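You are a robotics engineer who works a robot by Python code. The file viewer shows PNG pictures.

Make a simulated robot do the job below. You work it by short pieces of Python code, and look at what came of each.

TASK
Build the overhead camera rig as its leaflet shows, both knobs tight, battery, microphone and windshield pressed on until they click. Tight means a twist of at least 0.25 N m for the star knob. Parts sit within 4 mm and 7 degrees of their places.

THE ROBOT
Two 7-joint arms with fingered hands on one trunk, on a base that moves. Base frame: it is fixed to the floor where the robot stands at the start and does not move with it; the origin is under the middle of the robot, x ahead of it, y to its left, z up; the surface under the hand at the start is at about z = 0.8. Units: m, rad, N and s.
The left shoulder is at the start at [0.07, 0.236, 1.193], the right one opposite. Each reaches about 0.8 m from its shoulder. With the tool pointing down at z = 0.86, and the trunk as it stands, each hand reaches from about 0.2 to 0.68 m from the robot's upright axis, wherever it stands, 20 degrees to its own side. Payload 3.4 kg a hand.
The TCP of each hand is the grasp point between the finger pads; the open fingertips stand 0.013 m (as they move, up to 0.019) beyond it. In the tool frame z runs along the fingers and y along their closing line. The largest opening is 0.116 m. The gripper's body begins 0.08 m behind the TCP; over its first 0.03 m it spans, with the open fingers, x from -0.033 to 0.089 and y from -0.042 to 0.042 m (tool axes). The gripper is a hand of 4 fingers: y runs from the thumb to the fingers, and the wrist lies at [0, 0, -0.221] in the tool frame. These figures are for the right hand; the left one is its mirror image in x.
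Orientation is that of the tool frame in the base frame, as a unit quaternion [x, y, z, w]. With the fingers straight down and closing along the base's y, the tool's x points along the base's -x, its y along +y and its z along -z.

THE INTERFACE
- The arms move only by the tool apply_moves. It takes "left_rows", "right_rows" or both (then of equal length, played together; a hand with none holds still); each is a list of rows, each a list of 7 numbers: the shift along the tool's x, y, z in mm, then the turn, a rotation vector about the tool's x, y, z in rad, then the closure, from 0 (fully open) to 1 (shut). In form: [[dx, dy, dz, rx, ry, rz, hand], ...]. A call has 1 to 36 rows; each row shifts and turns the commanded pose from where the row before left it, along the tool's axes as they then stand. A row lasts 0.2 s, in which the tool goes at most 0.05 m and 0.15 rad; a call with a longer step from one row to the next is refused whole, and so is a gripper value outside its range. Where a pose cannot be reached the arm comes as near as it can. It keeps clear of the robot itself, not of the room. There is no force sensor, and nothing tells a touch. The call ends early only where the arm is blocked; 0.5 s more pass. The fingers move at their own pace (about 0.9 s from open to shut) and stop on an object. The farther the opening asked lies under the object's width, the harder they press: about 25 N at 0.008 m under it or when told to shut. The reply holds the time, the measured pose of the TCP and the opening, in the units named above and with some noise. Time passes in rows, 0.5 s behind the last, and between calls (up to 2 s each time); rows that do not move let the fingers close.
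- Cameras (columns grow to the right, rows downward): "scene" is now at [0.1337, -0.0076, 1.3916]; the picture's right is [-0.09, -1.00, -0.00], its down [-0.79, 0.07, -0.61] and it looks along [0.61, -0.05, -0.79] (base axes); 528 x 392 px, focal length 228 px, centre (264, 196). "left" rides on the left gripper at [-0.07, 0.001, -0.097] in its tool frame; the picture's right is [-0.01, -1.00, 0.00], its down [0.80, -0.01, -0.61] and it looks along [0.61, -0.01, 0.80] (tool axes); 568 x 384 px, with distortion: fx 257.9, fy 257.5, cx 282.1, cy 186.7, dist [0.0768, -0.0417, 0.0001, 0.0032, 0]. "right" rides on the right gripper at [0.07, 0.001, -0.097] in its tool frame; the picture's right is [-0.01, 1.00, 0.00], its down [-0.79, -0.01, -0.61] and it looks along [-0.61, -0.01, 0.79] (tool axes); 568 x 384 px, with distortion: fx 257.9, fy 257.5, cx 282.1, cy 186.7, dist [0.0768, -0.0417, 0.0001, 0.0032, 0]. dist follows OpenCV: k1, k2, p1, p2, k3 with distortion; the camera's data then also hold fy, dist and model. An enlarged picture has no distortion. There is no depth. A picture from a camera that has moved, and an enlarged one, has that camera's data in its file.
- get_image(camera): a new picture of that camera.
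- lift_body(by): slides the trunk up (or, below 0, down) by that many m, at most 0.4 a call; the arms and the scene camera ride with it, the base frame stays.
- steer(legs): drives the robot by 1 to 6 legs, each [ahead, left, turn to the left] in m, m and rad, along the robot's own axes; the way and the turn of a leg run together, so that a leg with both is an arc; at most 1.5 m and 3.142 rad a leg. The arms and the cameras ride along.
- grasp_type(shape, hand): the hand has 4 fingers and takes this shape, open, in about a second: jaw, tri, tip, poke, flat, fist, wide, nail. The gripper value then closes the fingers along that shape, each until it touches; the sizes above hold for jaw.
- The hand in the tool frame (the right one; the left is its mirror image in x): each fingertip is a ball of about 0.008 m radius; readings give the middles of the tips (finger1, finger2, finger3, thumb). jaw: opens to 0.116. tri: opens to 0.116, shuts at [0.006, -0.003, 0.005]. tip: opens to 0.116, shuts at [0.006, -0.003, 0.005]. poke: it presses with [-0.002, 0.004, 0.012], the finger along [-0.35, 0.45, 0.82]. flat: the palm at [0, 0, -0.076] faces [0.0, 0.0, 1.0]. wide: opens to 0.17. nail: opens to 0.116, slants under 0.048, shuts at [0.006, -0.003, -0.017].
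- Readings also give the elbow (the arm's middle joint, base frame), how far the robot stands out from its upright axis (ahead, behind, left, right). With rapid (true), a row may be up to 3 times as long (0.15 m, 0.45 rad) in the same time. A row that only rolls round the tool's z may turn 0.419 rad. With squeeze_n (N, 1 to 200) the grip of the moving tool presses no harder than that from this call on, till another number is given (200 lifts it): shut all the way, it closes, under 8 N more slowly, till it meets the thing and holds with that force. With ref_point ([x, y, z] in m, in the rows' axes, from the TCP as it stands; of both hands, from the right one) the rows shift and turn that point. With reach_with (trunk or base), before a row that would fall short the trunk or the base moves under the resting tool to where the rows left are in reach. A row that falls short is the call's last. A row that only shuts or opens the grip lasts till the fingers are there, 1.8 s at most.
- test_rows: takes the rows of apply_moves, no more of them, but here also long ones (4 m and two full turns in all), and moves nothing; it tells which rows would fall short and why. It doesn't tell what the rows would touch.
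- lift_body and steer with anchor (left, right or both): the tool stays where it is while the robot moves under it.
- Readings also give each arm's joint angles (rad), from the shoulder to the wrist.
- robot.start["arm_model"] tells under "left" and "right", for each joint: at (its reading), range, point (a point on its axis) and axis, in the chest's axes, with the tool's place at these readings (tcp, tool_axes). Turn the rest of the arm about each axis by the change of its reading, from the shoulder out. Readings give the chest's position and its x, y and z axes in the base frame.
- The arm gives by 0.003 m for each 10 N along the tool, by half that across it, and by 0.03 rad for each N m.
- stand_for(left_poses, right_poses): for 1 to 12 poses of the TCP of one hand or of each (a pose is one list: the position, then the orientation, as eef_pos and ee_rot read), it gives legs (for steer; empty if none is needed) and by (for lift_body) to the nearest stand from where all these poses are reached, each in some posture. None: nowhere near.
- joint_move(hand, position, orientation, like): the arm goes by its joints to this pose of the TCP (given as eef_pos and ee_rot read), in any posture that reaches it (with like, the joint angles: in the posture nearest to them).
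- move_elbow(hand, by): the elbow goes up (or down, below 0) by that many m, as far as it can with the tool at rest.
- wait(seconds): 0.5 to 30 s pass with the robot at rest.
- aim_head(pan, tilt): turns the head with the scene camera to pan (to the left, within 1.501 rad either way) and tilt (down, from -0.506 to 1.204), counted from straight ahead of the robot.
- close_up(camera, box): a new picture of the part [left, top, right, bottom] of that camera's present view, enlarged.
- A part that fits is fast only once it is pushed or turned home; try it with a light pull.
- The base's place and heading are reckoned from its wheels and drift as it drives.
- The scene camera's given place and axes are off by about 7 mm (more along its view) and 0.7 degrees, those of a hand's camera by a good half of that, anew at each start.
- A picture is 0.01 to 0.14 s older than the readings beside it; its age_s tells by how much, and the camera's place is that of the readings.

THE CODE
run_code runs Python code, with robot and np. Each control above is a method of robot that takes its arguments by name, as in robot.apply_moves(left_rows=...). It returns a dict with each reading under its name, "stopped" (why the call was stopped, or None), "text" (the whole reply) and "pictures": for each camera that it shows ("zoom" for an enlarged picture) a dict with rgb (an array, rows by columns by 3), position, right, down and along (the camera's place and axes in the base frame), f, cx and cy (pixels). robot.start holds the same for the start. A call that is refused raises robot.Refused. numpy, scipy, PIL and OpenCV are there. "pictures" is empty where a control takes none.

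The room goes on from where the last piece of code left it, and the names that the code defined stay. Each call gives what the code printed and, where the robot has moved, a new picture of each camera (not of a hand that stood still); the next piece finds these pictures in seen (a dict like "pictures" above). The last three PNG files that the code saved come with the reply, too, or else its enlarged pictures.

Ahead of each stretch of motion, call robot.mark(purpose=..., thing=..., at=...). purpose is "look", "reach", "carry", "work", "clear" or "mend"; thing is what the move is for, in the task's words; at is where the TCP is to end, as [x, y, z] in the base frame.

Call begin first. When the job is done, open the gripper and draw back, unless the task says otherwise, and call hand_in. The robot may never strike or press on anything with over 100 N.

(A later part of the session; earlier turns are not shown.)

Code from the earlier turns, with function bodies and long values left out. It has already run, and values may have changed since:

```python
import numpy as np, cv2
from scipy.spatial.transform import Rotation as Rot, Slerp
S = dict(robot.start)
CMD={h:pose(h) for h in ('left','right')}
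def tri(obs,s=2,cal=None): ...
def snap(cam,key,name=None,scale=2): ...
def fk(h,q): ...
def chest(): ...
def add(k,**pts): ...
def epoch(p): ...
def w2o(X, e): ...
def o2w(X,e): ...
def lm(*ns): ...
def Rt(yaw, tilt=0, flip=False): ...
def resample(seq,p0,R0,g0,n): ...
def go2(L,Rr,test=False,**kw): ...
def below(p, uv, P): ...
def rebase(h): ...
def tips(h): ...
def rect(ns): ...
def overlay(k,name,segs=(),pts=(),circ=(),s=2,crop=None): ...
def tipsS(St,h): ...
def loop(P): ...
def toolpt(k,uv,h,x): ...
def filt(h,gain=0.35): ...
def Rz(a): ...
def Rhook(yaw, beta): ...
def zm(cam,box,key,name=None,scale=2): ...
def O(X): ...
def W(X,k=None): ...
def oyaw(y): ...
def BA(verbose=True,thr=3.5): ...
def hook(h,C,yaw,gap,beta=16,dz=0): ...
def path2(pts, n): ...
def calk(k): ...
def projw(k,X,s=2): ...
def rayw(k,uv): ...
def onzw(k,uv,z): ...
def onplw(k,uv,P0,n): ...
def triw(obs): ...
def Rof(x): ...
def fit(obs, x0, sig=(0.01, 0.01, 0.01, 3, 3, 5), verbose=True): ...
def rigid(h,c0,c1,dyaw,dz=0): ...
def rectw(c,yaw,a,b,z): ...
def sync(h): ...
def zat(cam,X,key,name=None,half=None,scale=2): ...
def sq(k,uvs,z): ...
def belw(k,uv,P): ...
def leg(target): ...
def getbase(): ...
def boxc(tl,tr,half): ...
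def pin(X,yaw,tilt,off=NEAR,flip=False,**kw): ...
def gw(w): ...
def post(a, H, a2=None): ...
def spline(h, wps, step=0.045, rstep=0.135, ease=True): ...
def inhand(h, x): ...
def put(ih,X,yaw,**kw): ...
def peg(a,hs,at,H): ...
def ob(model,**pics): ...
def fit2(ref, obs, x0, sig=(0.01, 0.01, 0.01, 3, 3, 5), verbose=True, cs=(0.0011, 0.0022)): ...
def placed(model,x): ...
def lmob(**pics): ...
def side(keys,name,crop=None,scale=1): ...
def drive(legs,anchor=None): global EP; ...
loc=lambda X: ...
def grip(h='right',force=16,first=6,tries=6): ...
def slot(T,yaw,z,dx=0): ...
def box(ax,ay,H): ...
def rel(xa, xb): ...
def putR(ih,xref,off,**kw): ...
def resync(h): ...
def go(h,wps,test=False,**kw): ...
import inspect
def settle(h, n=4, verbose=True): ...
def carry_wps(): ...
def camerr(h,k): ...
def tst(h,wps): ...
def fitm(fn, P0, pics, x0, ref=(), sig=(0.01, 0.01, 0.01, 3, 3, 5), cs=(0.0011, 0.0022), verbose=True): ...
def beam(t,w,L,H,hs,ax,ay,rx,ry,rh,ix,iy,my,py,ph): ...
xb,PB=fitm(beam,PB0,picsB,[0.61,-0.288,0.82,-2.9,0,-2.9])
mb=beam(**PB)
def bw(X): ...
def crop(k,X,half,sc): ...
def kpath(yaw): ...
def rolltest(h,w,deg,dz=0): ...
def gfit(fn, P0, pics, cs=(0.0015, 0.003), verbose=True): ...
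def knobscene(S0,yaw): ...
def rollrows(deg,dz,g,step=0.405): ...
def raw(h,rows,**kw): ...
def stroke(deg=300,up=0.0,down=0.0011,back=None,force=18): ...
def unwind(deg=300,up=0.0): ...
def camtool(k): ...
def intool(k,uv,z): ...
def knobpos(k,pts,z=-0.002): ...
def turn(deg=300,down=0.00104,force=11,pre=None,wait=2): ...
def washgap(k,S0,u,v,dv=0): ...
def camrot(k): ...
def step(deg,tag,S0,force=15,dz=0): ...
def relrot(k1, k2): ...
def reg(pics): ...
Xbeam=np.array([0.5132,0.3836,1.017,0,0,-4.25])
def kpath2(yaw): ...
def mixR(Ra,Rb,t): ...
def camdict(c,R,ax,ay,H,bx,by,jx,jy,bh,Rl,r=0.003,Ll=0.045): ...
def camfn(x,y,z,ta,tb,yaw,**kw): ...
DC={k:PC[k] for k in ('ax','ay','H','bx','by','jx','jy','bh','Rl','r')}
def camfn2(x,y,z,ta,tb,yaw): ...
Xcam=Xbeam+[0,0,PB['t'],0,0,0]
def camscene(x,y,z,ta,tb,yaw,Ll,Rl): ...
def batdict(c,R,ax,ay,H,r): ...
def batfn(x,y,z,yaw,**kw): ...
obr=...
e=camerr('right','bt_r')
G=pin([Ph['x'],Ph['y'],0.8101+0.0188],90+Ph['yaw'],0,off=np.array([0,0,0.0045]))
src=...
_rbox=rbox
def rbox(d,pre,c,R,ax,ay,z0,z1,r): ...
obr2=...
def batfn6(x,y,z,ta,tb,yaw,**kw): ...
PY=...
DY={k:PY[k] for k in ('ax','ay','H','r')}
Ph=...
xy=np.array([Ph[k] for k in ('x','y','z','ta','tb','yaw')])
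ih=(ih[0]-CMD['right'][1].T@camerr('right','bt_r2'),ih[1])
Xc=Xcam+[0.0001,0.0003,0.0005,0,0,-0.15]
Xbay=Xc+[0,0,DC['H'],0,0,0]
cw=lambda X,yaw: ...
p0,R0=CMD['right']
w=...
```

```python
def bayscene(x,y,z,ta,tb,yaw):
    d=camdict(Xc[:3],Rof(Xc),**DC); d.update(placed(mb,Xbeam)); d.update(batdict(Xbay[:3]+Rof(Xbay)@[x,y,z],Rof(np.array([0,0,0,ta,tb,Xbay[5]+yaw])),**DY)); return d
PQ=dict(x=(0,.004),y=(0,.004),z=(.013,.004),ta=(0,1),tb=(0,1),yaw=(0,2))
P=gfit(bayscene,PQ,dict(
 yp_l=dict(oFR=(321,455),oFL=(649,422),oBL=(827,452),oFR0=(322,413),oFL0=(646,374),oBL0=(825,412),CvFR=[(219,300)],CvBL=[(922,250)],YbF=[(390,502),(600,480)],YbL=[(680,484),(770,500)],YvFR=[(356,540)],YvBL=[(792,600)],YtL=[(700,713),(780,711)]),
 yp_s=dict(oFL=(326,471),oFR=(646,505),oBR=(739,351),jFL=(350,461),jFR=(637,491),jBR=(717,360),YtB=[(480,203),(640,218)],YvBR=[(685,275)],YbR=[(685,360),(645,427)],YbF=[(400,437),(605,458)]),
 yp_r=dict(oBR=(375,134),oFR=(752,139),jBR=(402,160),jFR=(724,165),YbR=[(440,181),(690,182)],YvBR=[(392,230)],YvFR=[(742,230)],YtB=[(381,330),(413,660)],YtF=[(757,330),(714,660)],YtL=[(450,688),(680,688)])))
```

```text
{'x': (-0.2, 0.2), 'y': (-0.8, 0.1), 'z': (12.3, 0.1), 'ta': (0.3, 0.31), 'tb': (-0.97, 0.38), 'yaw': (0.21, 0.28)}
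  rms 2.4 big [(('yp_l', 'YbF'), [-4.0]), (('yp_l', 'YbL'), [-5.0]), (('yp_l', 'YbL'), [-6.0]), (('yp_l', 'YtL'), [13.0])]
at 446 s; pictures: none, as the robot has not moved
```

```python
P=gfit(bayscene,PQ,dict(
 yp_l=dict(oFR=(321,455),oFL=(649,422),oBL=(827,452),oFR0=(322,413),oFL0=(646,374),oBL0=(825,412),CvFR=[(219,300)],CvBL=[(922,250)],YbF=[(390,502),(600,480)],YbL=[(680,484),(770,500)],YvFR=[(356,540)],YvBL=[(792,600)]),
 yp_s=dict(oFL=(326,471),oFR=(646,505),oBR=(739,351),jFL=(350,461),jFR=(637,491),jBR=(717,360),YtB=[(480,203),(640,218)],YvBR=[(685,275)],YbR=[(685,360),(645,427)],YbF=[(400,437),(605,458)]),
 yp_r=dict(oBR=(375,134),oFR=(752,139),jBR=(402,160),jFR=(724,165),YbR=[(440,181),(690,182)],YvBR=[(392,230)],YvFR=[(742,230)],YtB=[(381,330),(413,660)],YtF=[(757,330),(714,660)],YtL=[(450,688),(680,688)])))
xy=np.r_[Xbay[:3]+Rof(Xbay)@[P['x'],P['y'],P['z']],P['ta'],P['tb'],Xbay[5]+P['yaw']]
ih=inhand('right',xy)
go('right',[putR(ih,Xbay,[0,0,0.008],n=2),putR(ih,Xbay,[0,0,0.002],n=3)])
zat('left',Xbay[:3]+[0,0,0.0],'yp_l2','c.png',half=50); zat('scene',Xbay[:3]+[0,0,0.012],'yp_s2','a.png',half=44); zm('right',[153,60,413,236],'yp_r2','b.png'); print(camerr('right','yp_r')*0,camerr('right','yp_r2')*1000)
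```

```text
{'x': (-0.1, 0.2), 'y': (-1.0, 0.1), 'z': (12.0, 0.1), 'ta': (-0.64, 0.33), 'tb': (-0.9, 0.42), 'yaw': (-0.02, 0.28)}
  rms 1.1 big []
right pos [0.5156 0.3834 1.1015] err mm [-0.2 -0.6  0.7] rot err deg [-0.03 -0.01  0.2 ] w 0.031 q [1.829, 0.281, -1.552, 1.147, -1.363, 1.742, 1.552]
[-0. -0.  0.] [-0.8207 -0.2295  1.3266]
at 447 s; pictures: scene, right, c.png, a.png, b.png
```

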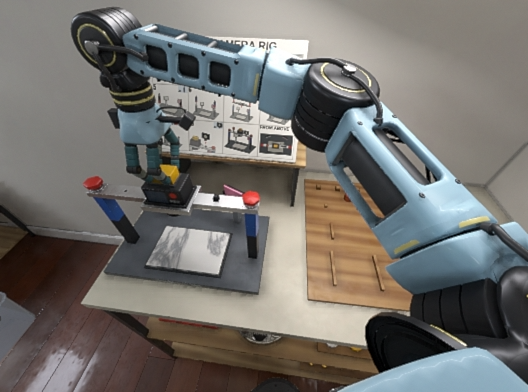

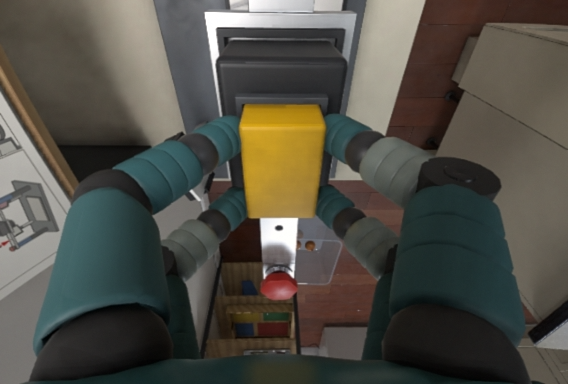

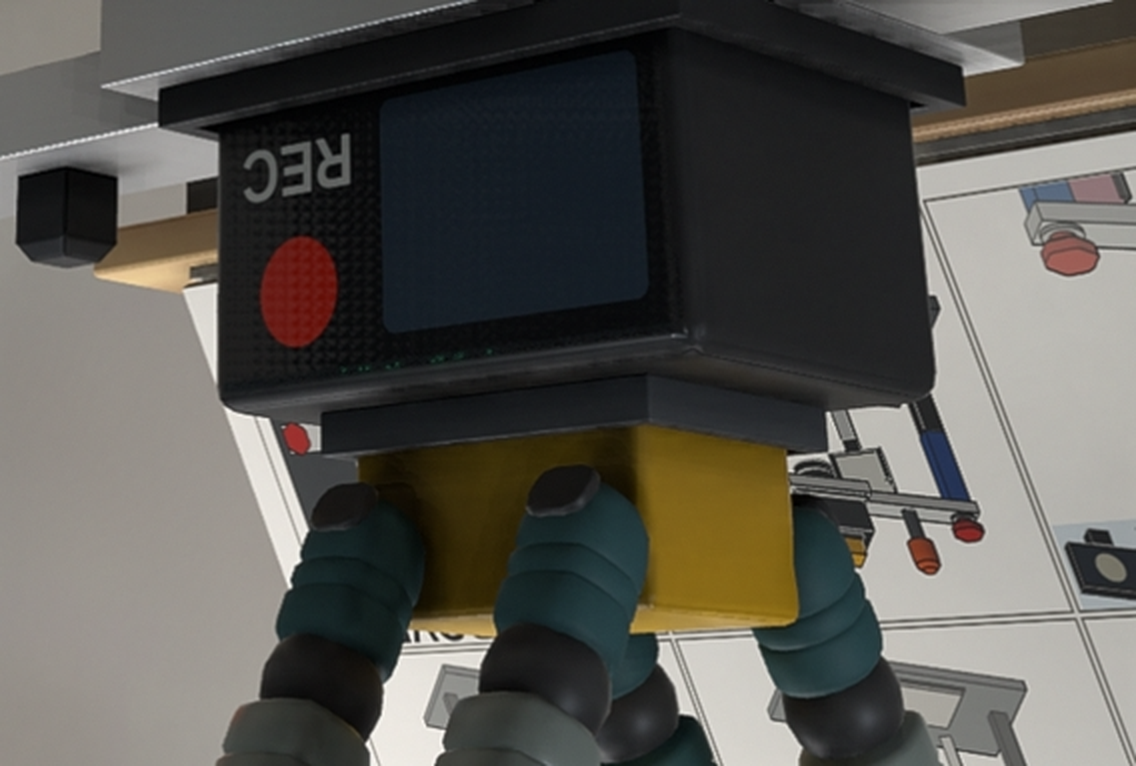

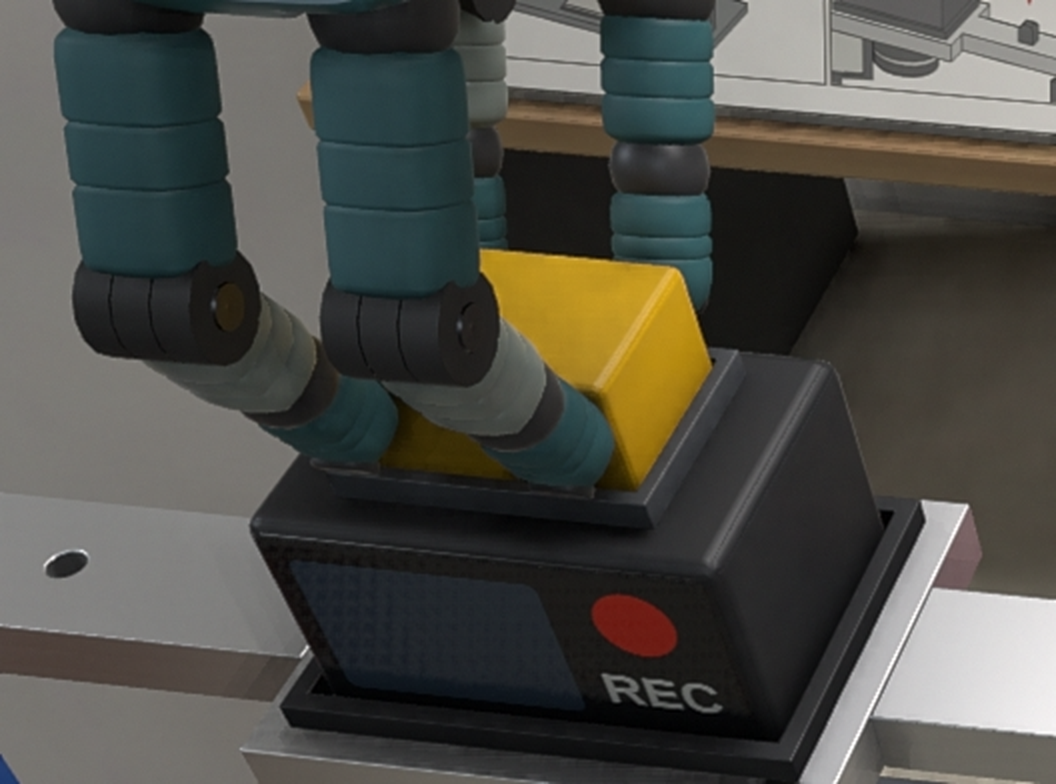

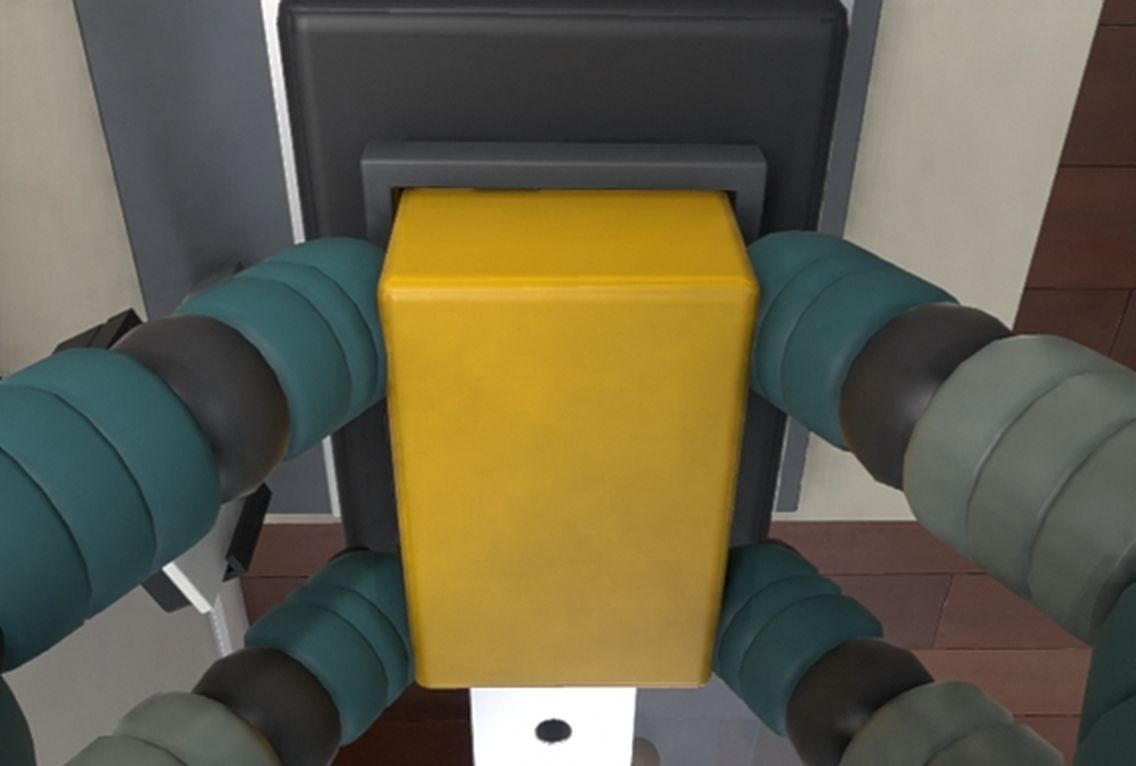

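```python
robot.mark(purpose='work',thing='battery',at=list(map(float,putR(ih,Xbay,[0,0,0])['p'])))
go('right',[putR(ih,Xbay,[0,0,-0.007],n=4)])
zat('left',Xbay[:3]+[0,0,0.0],'yp_l3','c.png',half=50); zm('right',[153,60,413,236],'yp_r3','b.png'); print(camerr('right','yp_r3')*1000,S['right_fingertips'])
```

```text
right pos [0.5146 0.3822 1.1   ] err mm [-1.2 -1.8  8.2] rot err deg [ 0.2  -0.26  0.19] w 0.0309 q [1.824, 0.283, -1.553, 1.148, -1.367, 1.735, 1.55]
[-0.8207 -1.9295  7.2266] [[0.0196, 0.023, 0.0036], [-0.0183, 0.0223, 0.0038], [-0.0185, -0.0205, 0.0041], [0.0187, -0.0208, 0.0028]]
at 448 s; pictures: scene, c.png, b.png
```

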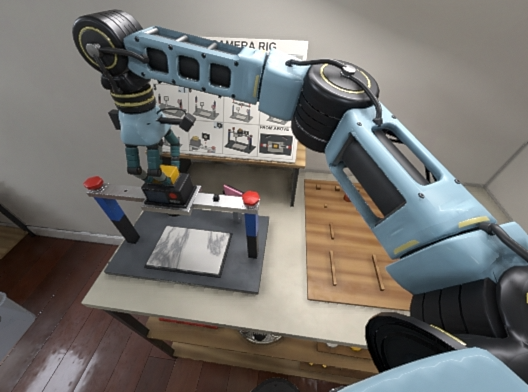

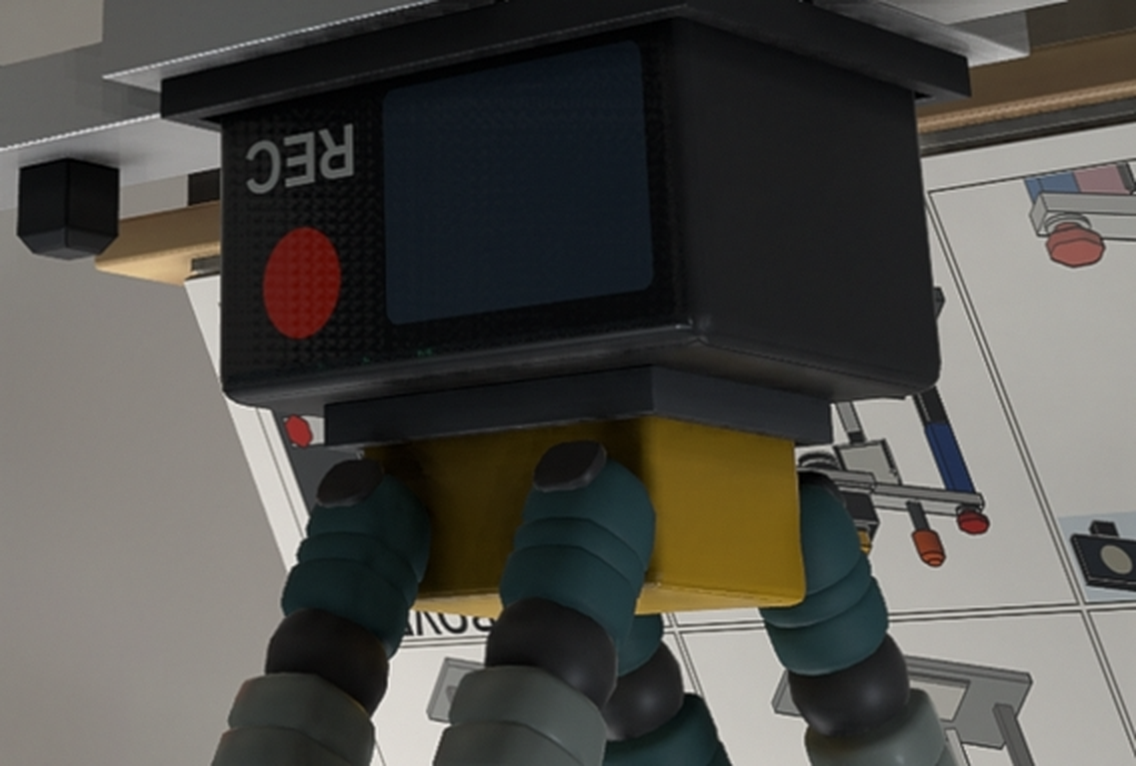

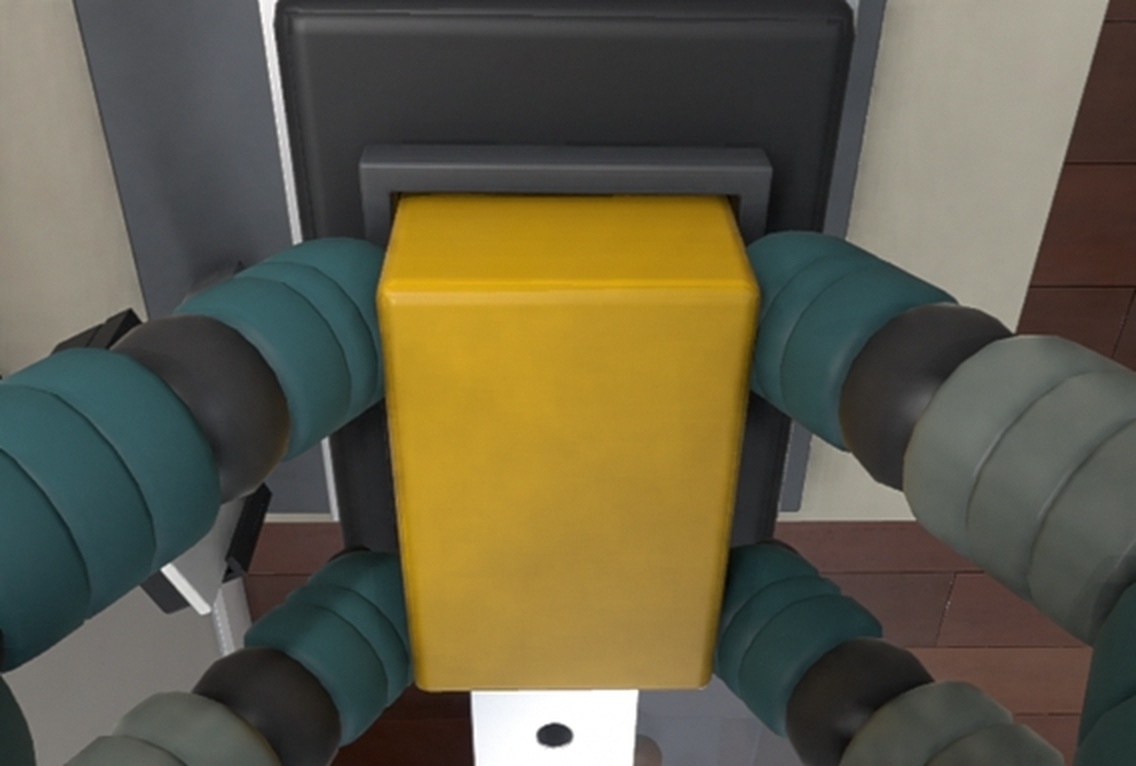

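```python
go('right',[putR(ih,Xbay,[0,0,0.0035],n=3)])
zat('left',Xbay[:3]+[0,0,0.0],'yp_l4','c.png',half=50); zm('right',[153,60,413,236],'yp_r4','b.png'); print(camerr('right','yp_r4')*1000,S['right_fingertips'])
```

```text
right pos [0.515  0.3835 1.1031] err mm [-0.8 -0.5  0.8] rot err deg [-0.03 -0.01  0.2 ] w 0.0309 q [1.831, 0.281, -1.55, 1.148, -1.363, 1.744, 1.552]
[-0.7207  0.0705 -0.2734] [[0.0196, 0.023, 0.0036], [-0.0183, 0.0223, 0.0038], [-0.0185, -0.0205, 0.0041], [0.0187, -0.0208, 0.0028]]
at 450 s; pictures: scene, c.png, b.png
```

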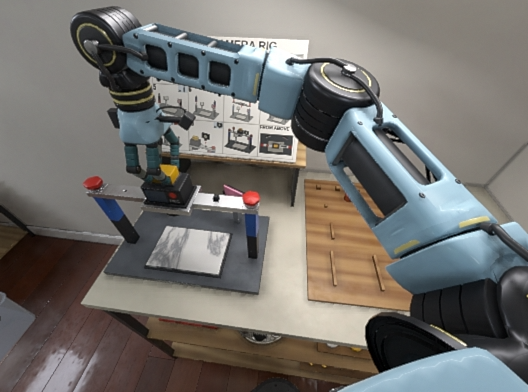

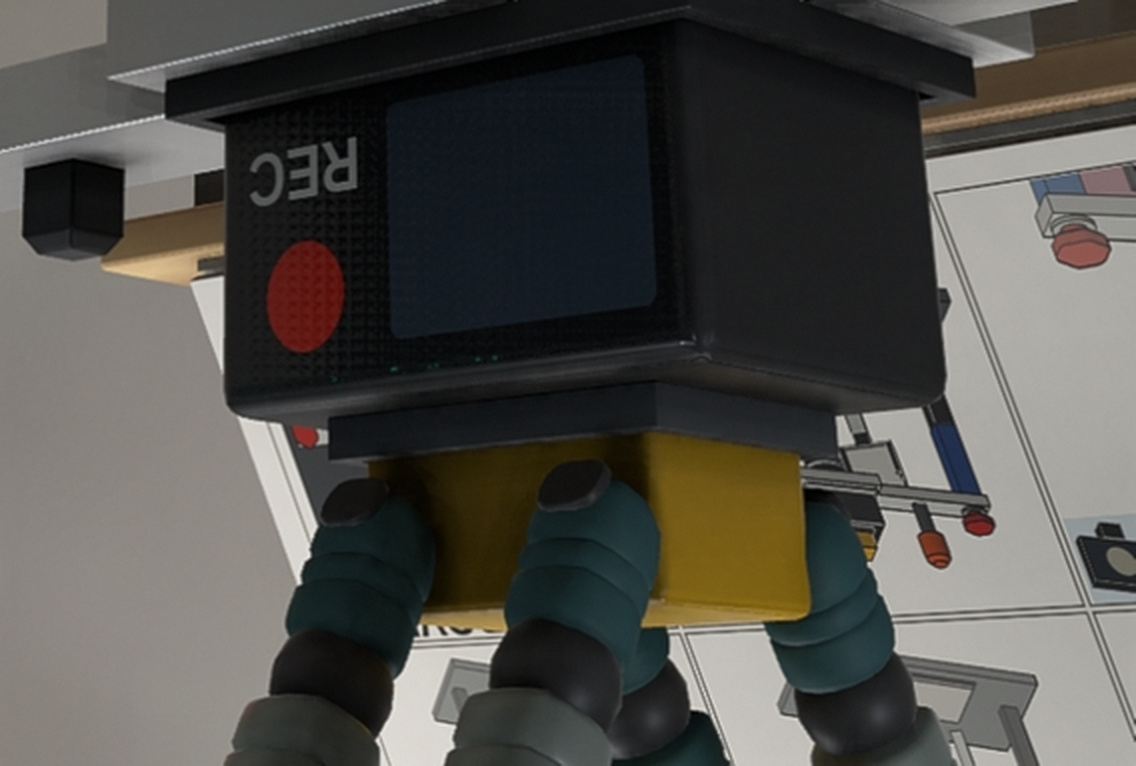

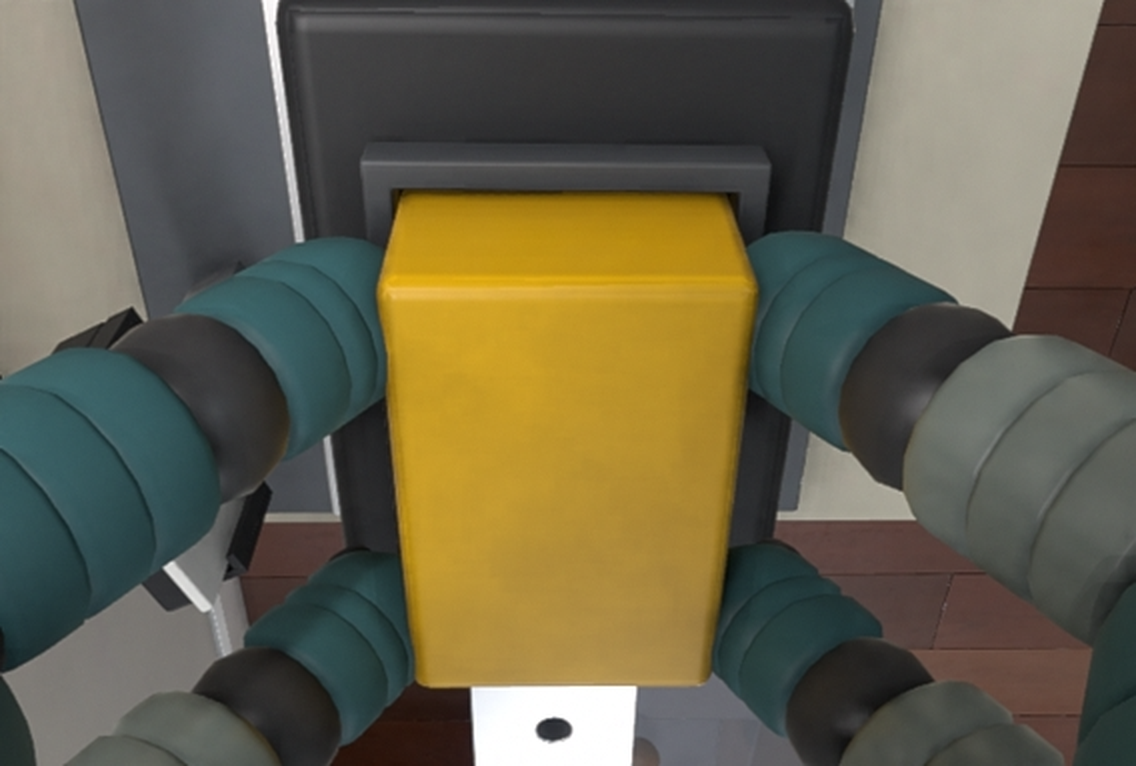

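```python
go('right',[putR(ih,Xbay,[0,0,-0.0008],n=2)])
Mh=Xbeam[:3]+Rof(Xbeam)@[0,PB['my'],PB['t']]; print(Mh)
Mp=np.array([0.776,-0.4315,0.858])
for tilt in (38,45):
    G=pin(Mp,-36,tilt); via=dict(p=O([0.62,-0.05,1.08]),R=Rt(oyaw(25),25))
    for az in (30,40,50):
        T=pin(Mh+[0,0,0.048],az,tilt); print(tilt,az)
        p,R=CMD['right']; rows=[]
        for w in [via,G,via,dict(p=O([0.55,0.3,1.18]),R=T['R']),dict(p=T['p']+[0,0,0.03],R=T['R']),T]:
            rows.append(list(map(float,np.r_[R.T@(w['p']-p)*1000,Rot.from_matrix(R.T@w['R']).as_rotvec(),1.0]))); p,R=w['p'],w['R']
        print(robot.test_rows(right_rows=rows)['text'].split('\n')[0][:300])
```

```text
right pos [0.5138 0.3832 1.1005] err mm [-2.  -0.8  2.5] rot err deg [-0.04 -0.18  0.2 ] w 0.0309 q [1.826, 0.278, -1.553, 1.145, -1.367, 1.74, 1.552]
[0.5214 0.4934 1.0307]
38 30
every row is in reach
38 40
every row is in reach
38 50
every row is in reach
45 30
every row is in reach
45 40
every row is in reach
45 50
every row is in reach
at 450 s; pictures: scene
```

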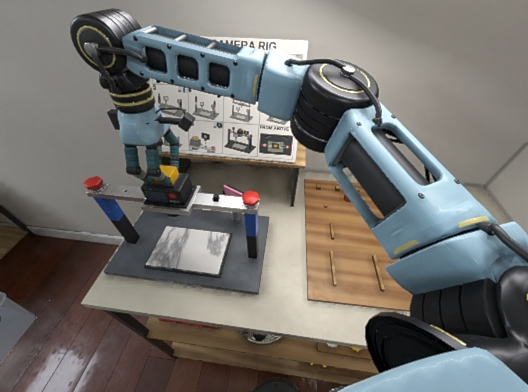

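```python
p0,R0=CMD['right']
robot.mark(purpose='clear',thing='battery',at=list(map(float,p0+[0,-0.005,0.035])))
go('right',[dict(p=p0+[0,0,0.001],g=gw(0.05),gnow=True,n=2)])
G=pin(Mp,-36,40); pre=G['p']-G['R'][:,2]*0.05+[0,0,0.004]
Rm=lambda yaw,t: Rt(oyaw(yaw),t)
wps=spline('right',[dict(p=p0+[0,-0.005,0.033],R=R0),dict(p=O([0.555,0.2,1.13]),R=Rm(60,10),g=gw(0.042)),dict(p=O([0.635,-0.12,1.05]),R=Rm(5,27),g=gw(0.034)),dict(p=O([0.72,-0.36,0.945]),R=Rm(-32,39),g=gw(0.03)),dict(p=pre,R=G['R'])],rstep=0.14)
robot.mark(purpose='reach',thing='microphone',at=list(map(float,G['p'])))
go('right',wps)
zat('right',[0.776,-0.4315,0.85],'mc_r','b.png',half=110); zat('scene',[0.776,-0.4315,0.85],'mc_s','a.png',half=30); zat('left',[0.776,-0.4315,0.85],'mc_l','c.png',half=22)
```

```text
right pos [0.5143 0.3831 1.1   ] err mm [-1.5 -0.9  1. ] rot err deg [ 0.13 -0.02  0.2 ] w 0.0505 q [1.826, 0.281, -1.552, 1.147, -1.365, 1.738, 1.552]
right pos [ 0.7534 -0.4206  0.9136] err mm [-1.1  1.3 -2.2] rot err deg [-0.01  0.01  0.26] w 0.0292 q [1.902, 1.815, -2.159, 1.059, -1.991, 0.724, 2.34]
at 458 s; pictures: scene, right, b.png, a.png, c.png
```

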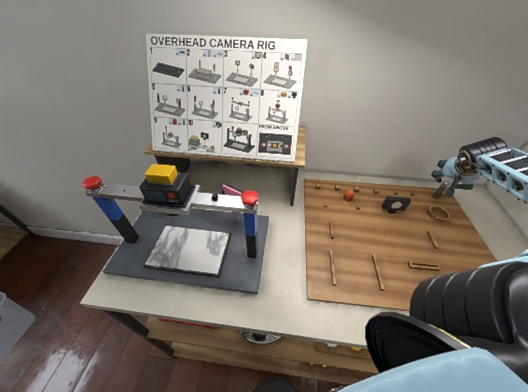

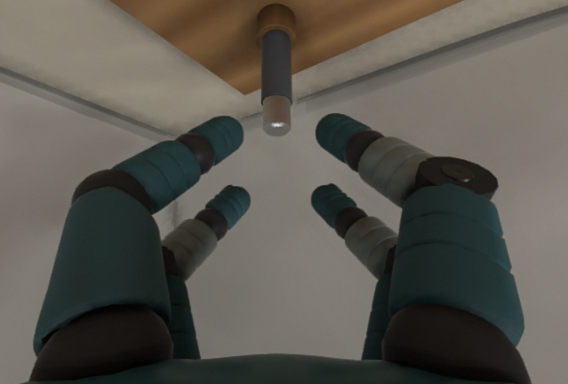

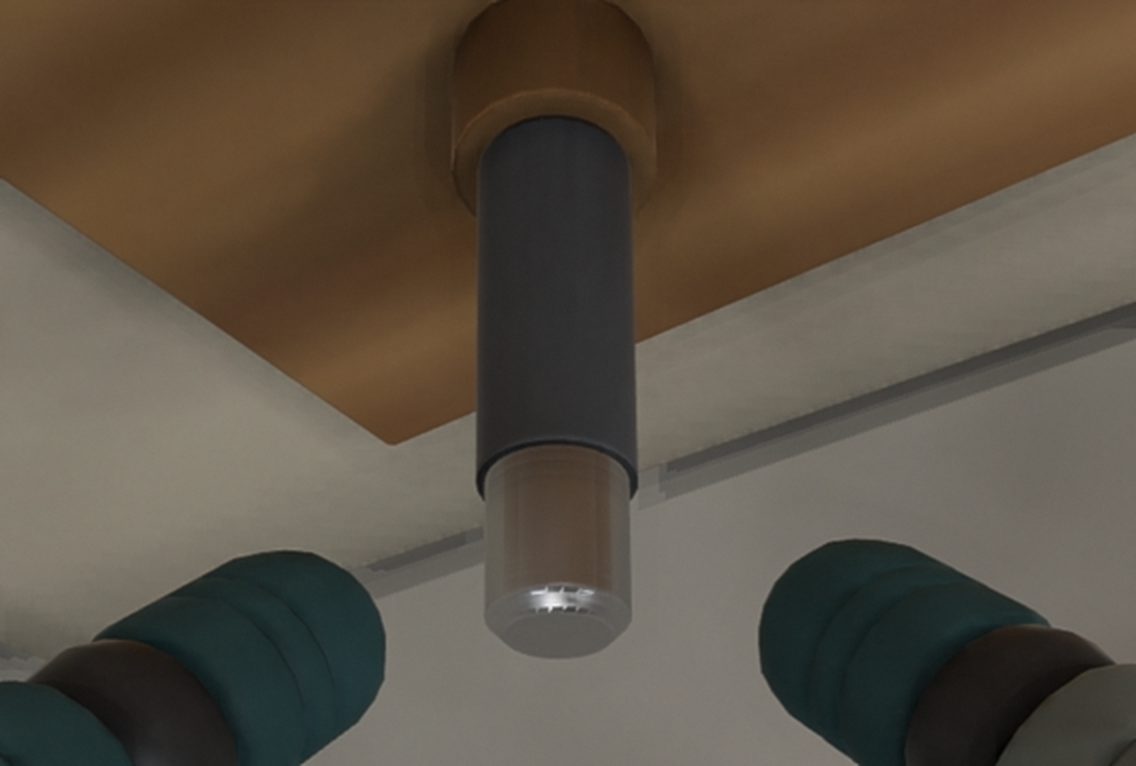

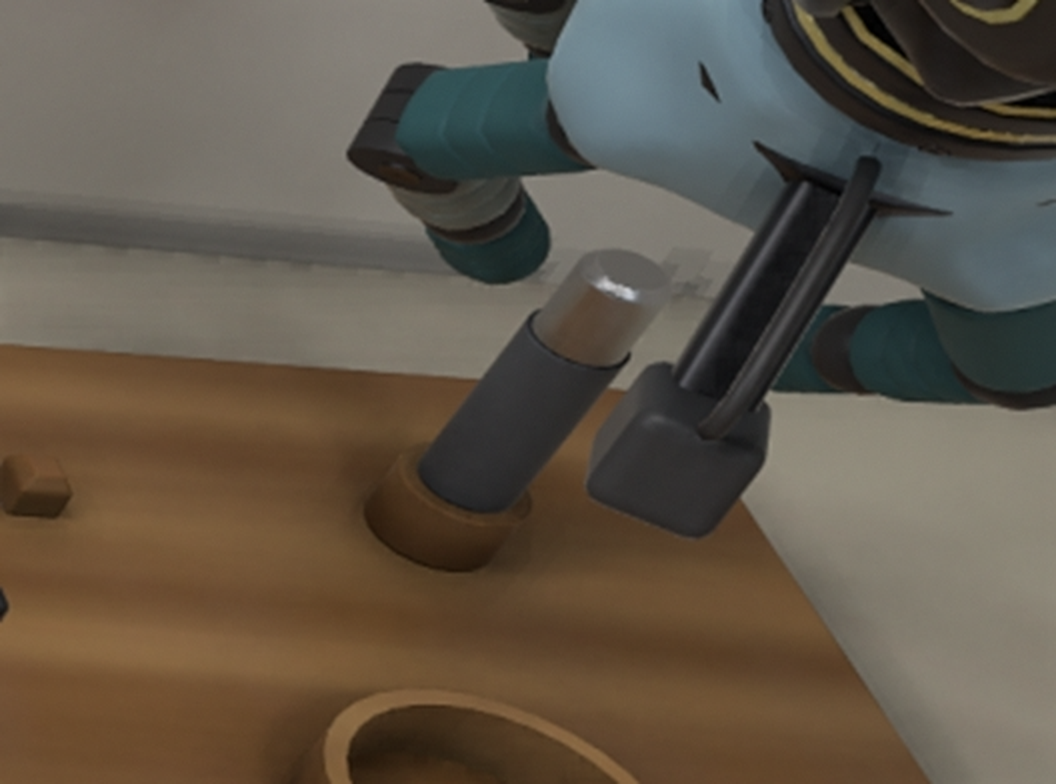

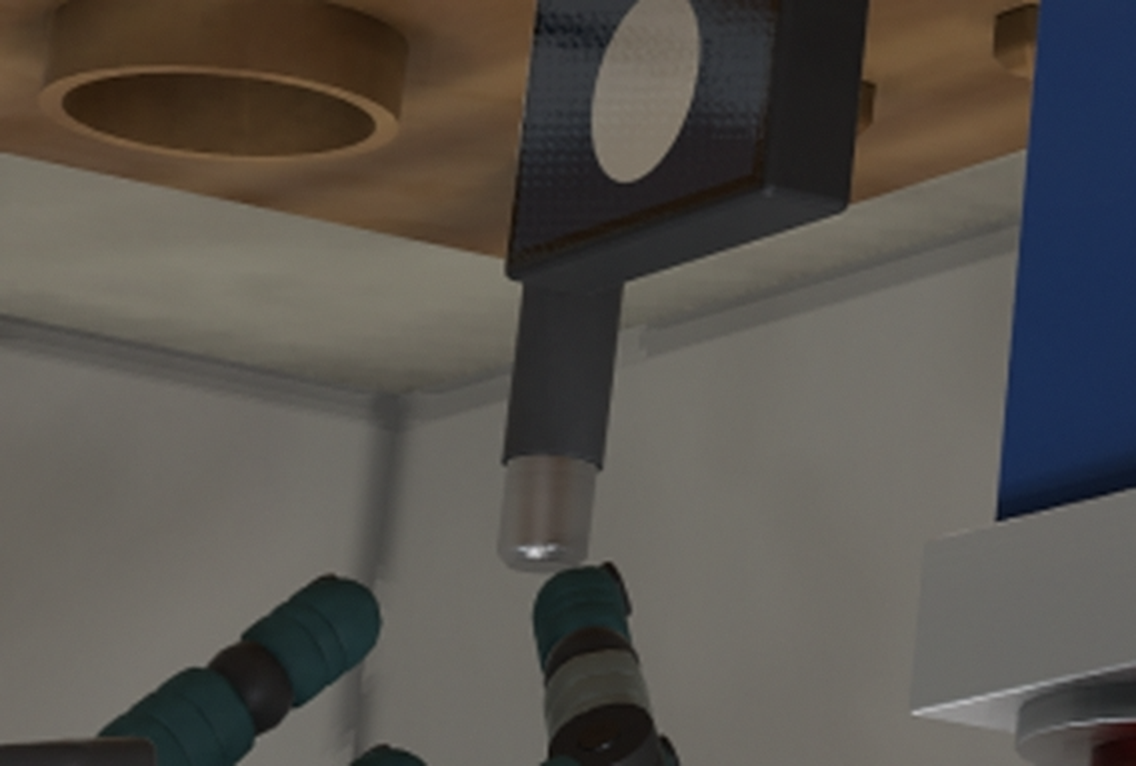

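```python
def micdict(c,R,Rb,Hb,Rc,Ht,Rp=0.003,Lp=0.012):
    z=R[:,2]
    return dict(body=('cyl',c,c+z*Hb,Rb),bbot=('circ',c,R,Rb),btop=('circ',c+z*Hb,R,Rb),cap=('cyl',c+z*Hb,c+z*Ht,Rc),mtop=c+z*Ht,plug=('cyl',c-z*Lp,c,Rp),ptip=c-z*Lp)
def micfn(x,y,z,ta,tb,Rh,**kw):
    c=np.array([x,y,z]); d=micdict(c,Rof(np.array([0,0,0,ta,tb,0])),**kw); I=np.eye(3); b=np.array([x,y,0.8101])
    d.update(hold=('cyl',b,c,Rh),hbot=('circ',b,I,Rh),htop=('circ',c,I,Rh)); return d
omr=dict(body=[(477,200),(476,440),(632,200),(637,440)],bbot=[(555,116),(500,135),(612,133)],btop=[(557,438),(490,462),(625,460)],cap=[(484,550),(631,550)],mtop=(560,634),hold=[(453,110),(655,110)],htop=[(555,88),(480,112),(630,115)],hbot=[(470,22),(638,22)])
PM=gfit(micfn,dict(x=(.776,.005),y=(-.4315,.005),z=(.823,.004),ta=(0,.3),tb=(0,.3),Rh=(.0115,.002),Rb=(.008,.001),Hb=(.04,.005),Rc=(.007,.001),Ht=(.057,.005)),dict(mc_r=omr,
 mc_s=dict(body=[(450,425),(510,350),(545,465),(605,388)],bbot=[(470,510),(430,490)],btop=[(570,362),(545,345)],mtop=(622,270),hbot=[(440,570),(385,545)]),
 mc_l=dict(body=[(519,320),(506,430),(619,320),(606,430)],mtop=(543,560),cap=[(501,510),(592,510)])))
DM={k:PM[k] for k in ('Rb','Hb','Rc','Ht')}
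Ph=gfit(lambda **kw: micfn(**kw,**DM,Rh=PM['Rh']),dict(x=(PM['x'],.003),y=(PM['y'],.003),z=(PM['z'],.001),ta=(0,.3),tb=(0,.3)),dict(mc_r=omr),cs=(1e-5,1e-5))
print(camerr('right','mc_r')*1000,sync('right')*1000)
```

```text
{'x': (774.1, 1.5), 'y': (-431.4, 1.5), 'z': (824.0, 0.3), 'ta': (-0.18, 0.23), 'tb': (0.24, 0.24), 'Rh': (11.9, 0.1), 'Rb': (8.7, 0.1), 'Hb': (39.9, 0.3), 'Rc': (7.9, 0.1), 'Ht': (57.1, 0.3)}
  rms 1.7 big [(('mc_s', 'body'), [4.0]), (('mc_s', 'mtop'), [6.0, 2.0])]
{'x': (774.0, 0.2), 'y': (-432.0, 0.1), 'z': (824.3, 0.2), 'ta': (0.08, 0.18), 'tb': (0.11, 0.21)}
  rms 1.7 big [(('mc_r', 'mtop'), [-1.0, -4.0])]
[-2.48    0.9034 -2.9807] [ 0.41    0.7518 -1.3726]
at 458 s; pictures: scene
```

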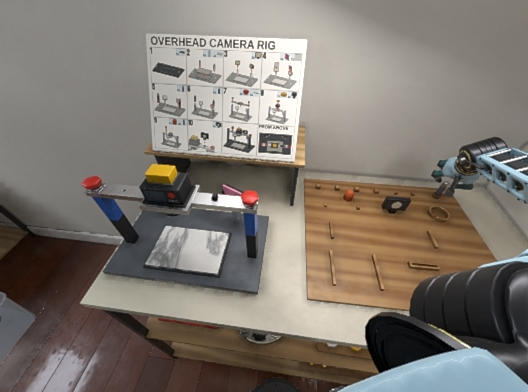

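```python
e=np.array([-0.0017,0.001,-0.0025])
G=pin([Ph['x'],Ph['y'],0.854],-36,40,off=np.array([0.019,0.0003,0.004])); G['p']=G['p']-e
robot.mark(purpose='reach',thing='microphone',at=list(map(float,G['p'])))
go('right',[dict(p=G['p'],R=G['R'],v=0.02)])
zm('right',[174,0,394,149],'mc_r1','c.png')
grip(force=22,first=4)
zm('right',[154,0,414,176],'mc_r2','b.png'); zat('scene',[0.776,-0.4315,0.85],'mc_s2','a.png',half=30)
```

```text
right pos [ 0.7806 -0.4429  0.8697] err mm [ 0.3  0.1 -2.1] rot err deg [0.52 0.1  0.31] w 0.0291 q [1.375, 1.379, -2.478, 0.506, -0.702, 0.403, 1.808]
right pos [ 0.7802 -0.4419  0.8695] err mm [-0.1  1.1 -2.3] rot err deg [0.52 0.1  0.31] w 0.0081 q [1.374, 1.377, -2.478, 0.506, -0.702, 0.403, 1.812]
grip after 1 [[0.019, 0.0147, 0.0052], [-0.0194, 0.0054, 0.0027], [-0.0194, -0.0056, 0.0029], [0.0178, -0.012, 0.0046]]
at 462 s; pictures: scene, right, c.png, b.png, a.png
```

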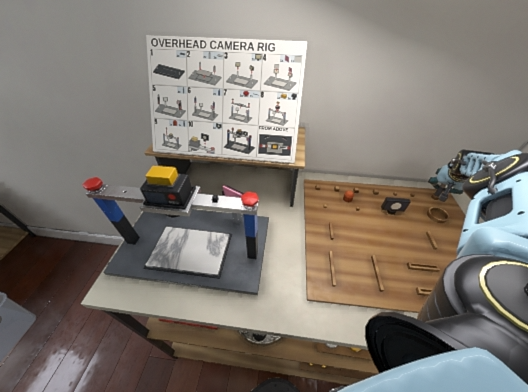

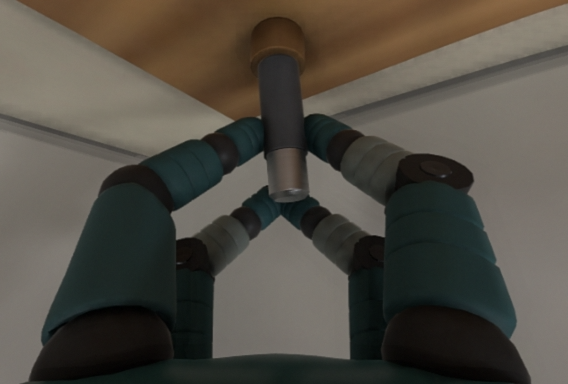

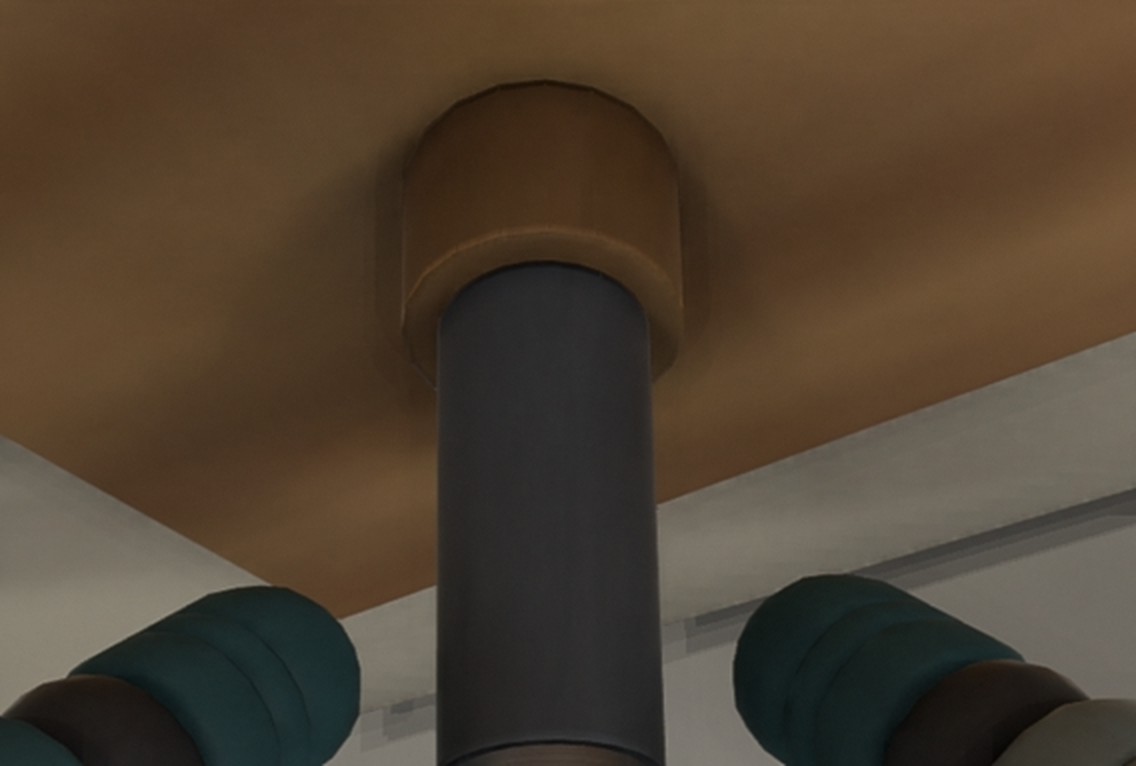

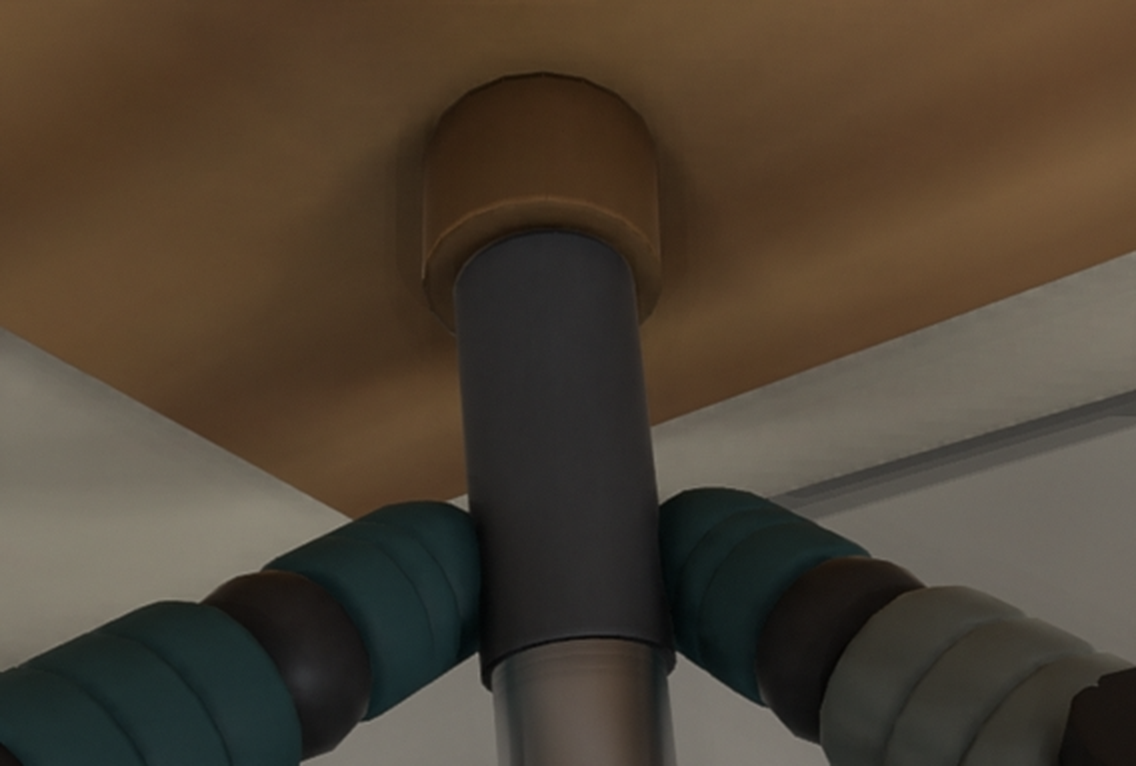

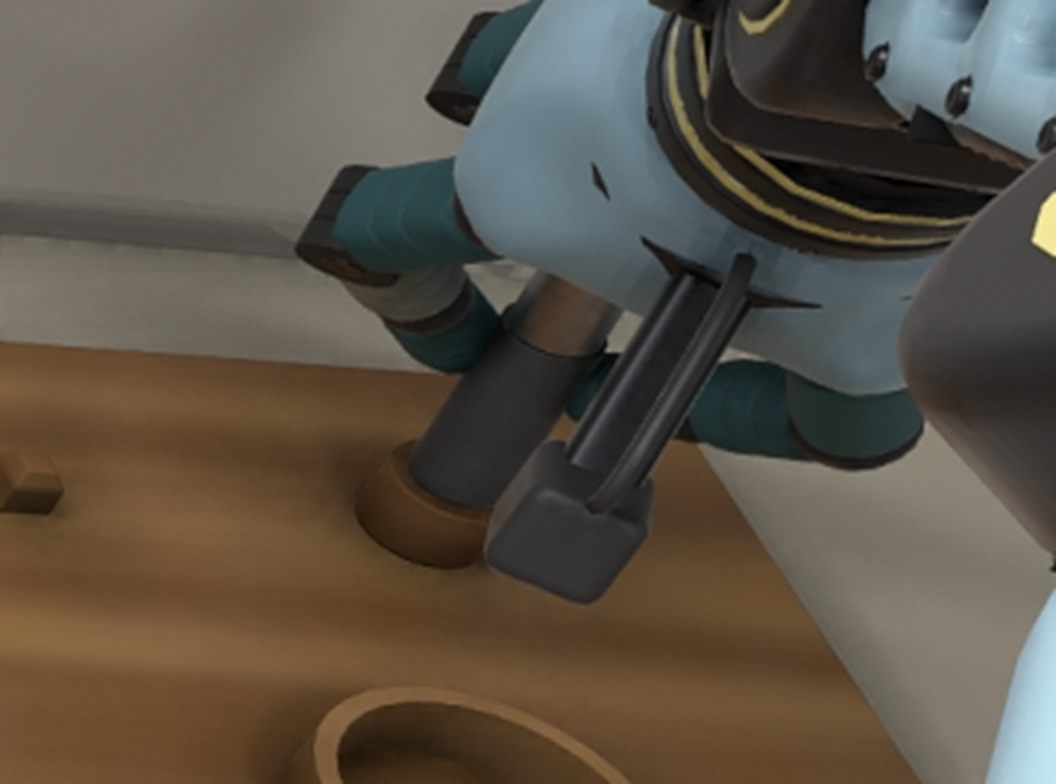

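```python
def micfn6(x,y,z,ta,tb,Rp=0.003,Lp=0.012): return micdict(np.array([x,y,z]),Rof(np.array([0,0,0,ta,tb,0])),**DM,Rp=Rp,Lp=Lp)
P=gfit(micfn6,dict(x=(Ph['x'],.002),y=(Ph['y'],.002),z=(.8245,.002),ta=(0,4),tb=(0,4)),dict(mc_r2=dict(body=[(456,320),(468,495),(639,310),(657,495)],bbot=[(548,230),(490,245),(608,245)],btop=[(575,634),(500,655),(655,643)],cap=[(497,740),(674,740)])),cs=(1e-5,1e-5))
ax=Rof(np.array([0,0,0,P['ta'],P['tb'],0]))[:,2]; p0,R0=CMD['right']
robot.mark(purpose='carry',thing='microphone',at=list(map(float,pin(Mh+[0,0,0.03],30,40)['p'])))
go('right',[dict(p=p0+ax*0.016,n=3),dict(p=p0+ax*0.016+[-0.003,0.002,0.018],n=1)])
zm('right',[134,15,434,218],'mc_r3','b.png'); zat('scene',[0.776,-0.4315,0.87],'mc_s3','a.png',half=30); print(S['right_fingertips'])
```

```text
{'x': (774.5, 0.4), 'y': (-431.0, 0.3), 'z': (827.0, 0.5), 'ta': (-3.72, 0.5), 'tb': (0.96, 0.73)}
  rms 1.5 big []
right pos [ 0.7783 -0.4399  0.905 ] err mm [ 0.7  0.1 -0.7] rot err deg [-0.   -0.11  0.17] w 0.0081 q [1.777, 1.578, -2.384, 0.735, -1.478, 0.532, 2.143]
[[0.019, 0.0147, 0.0052], [-0.0194, 0.0054, 0.0027], [-0.0194, -0.0056, 0.0029], [0.0178, -0.012, 0.0046]]
at 463 s; pictures: scene, right, b.png, a.png
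```

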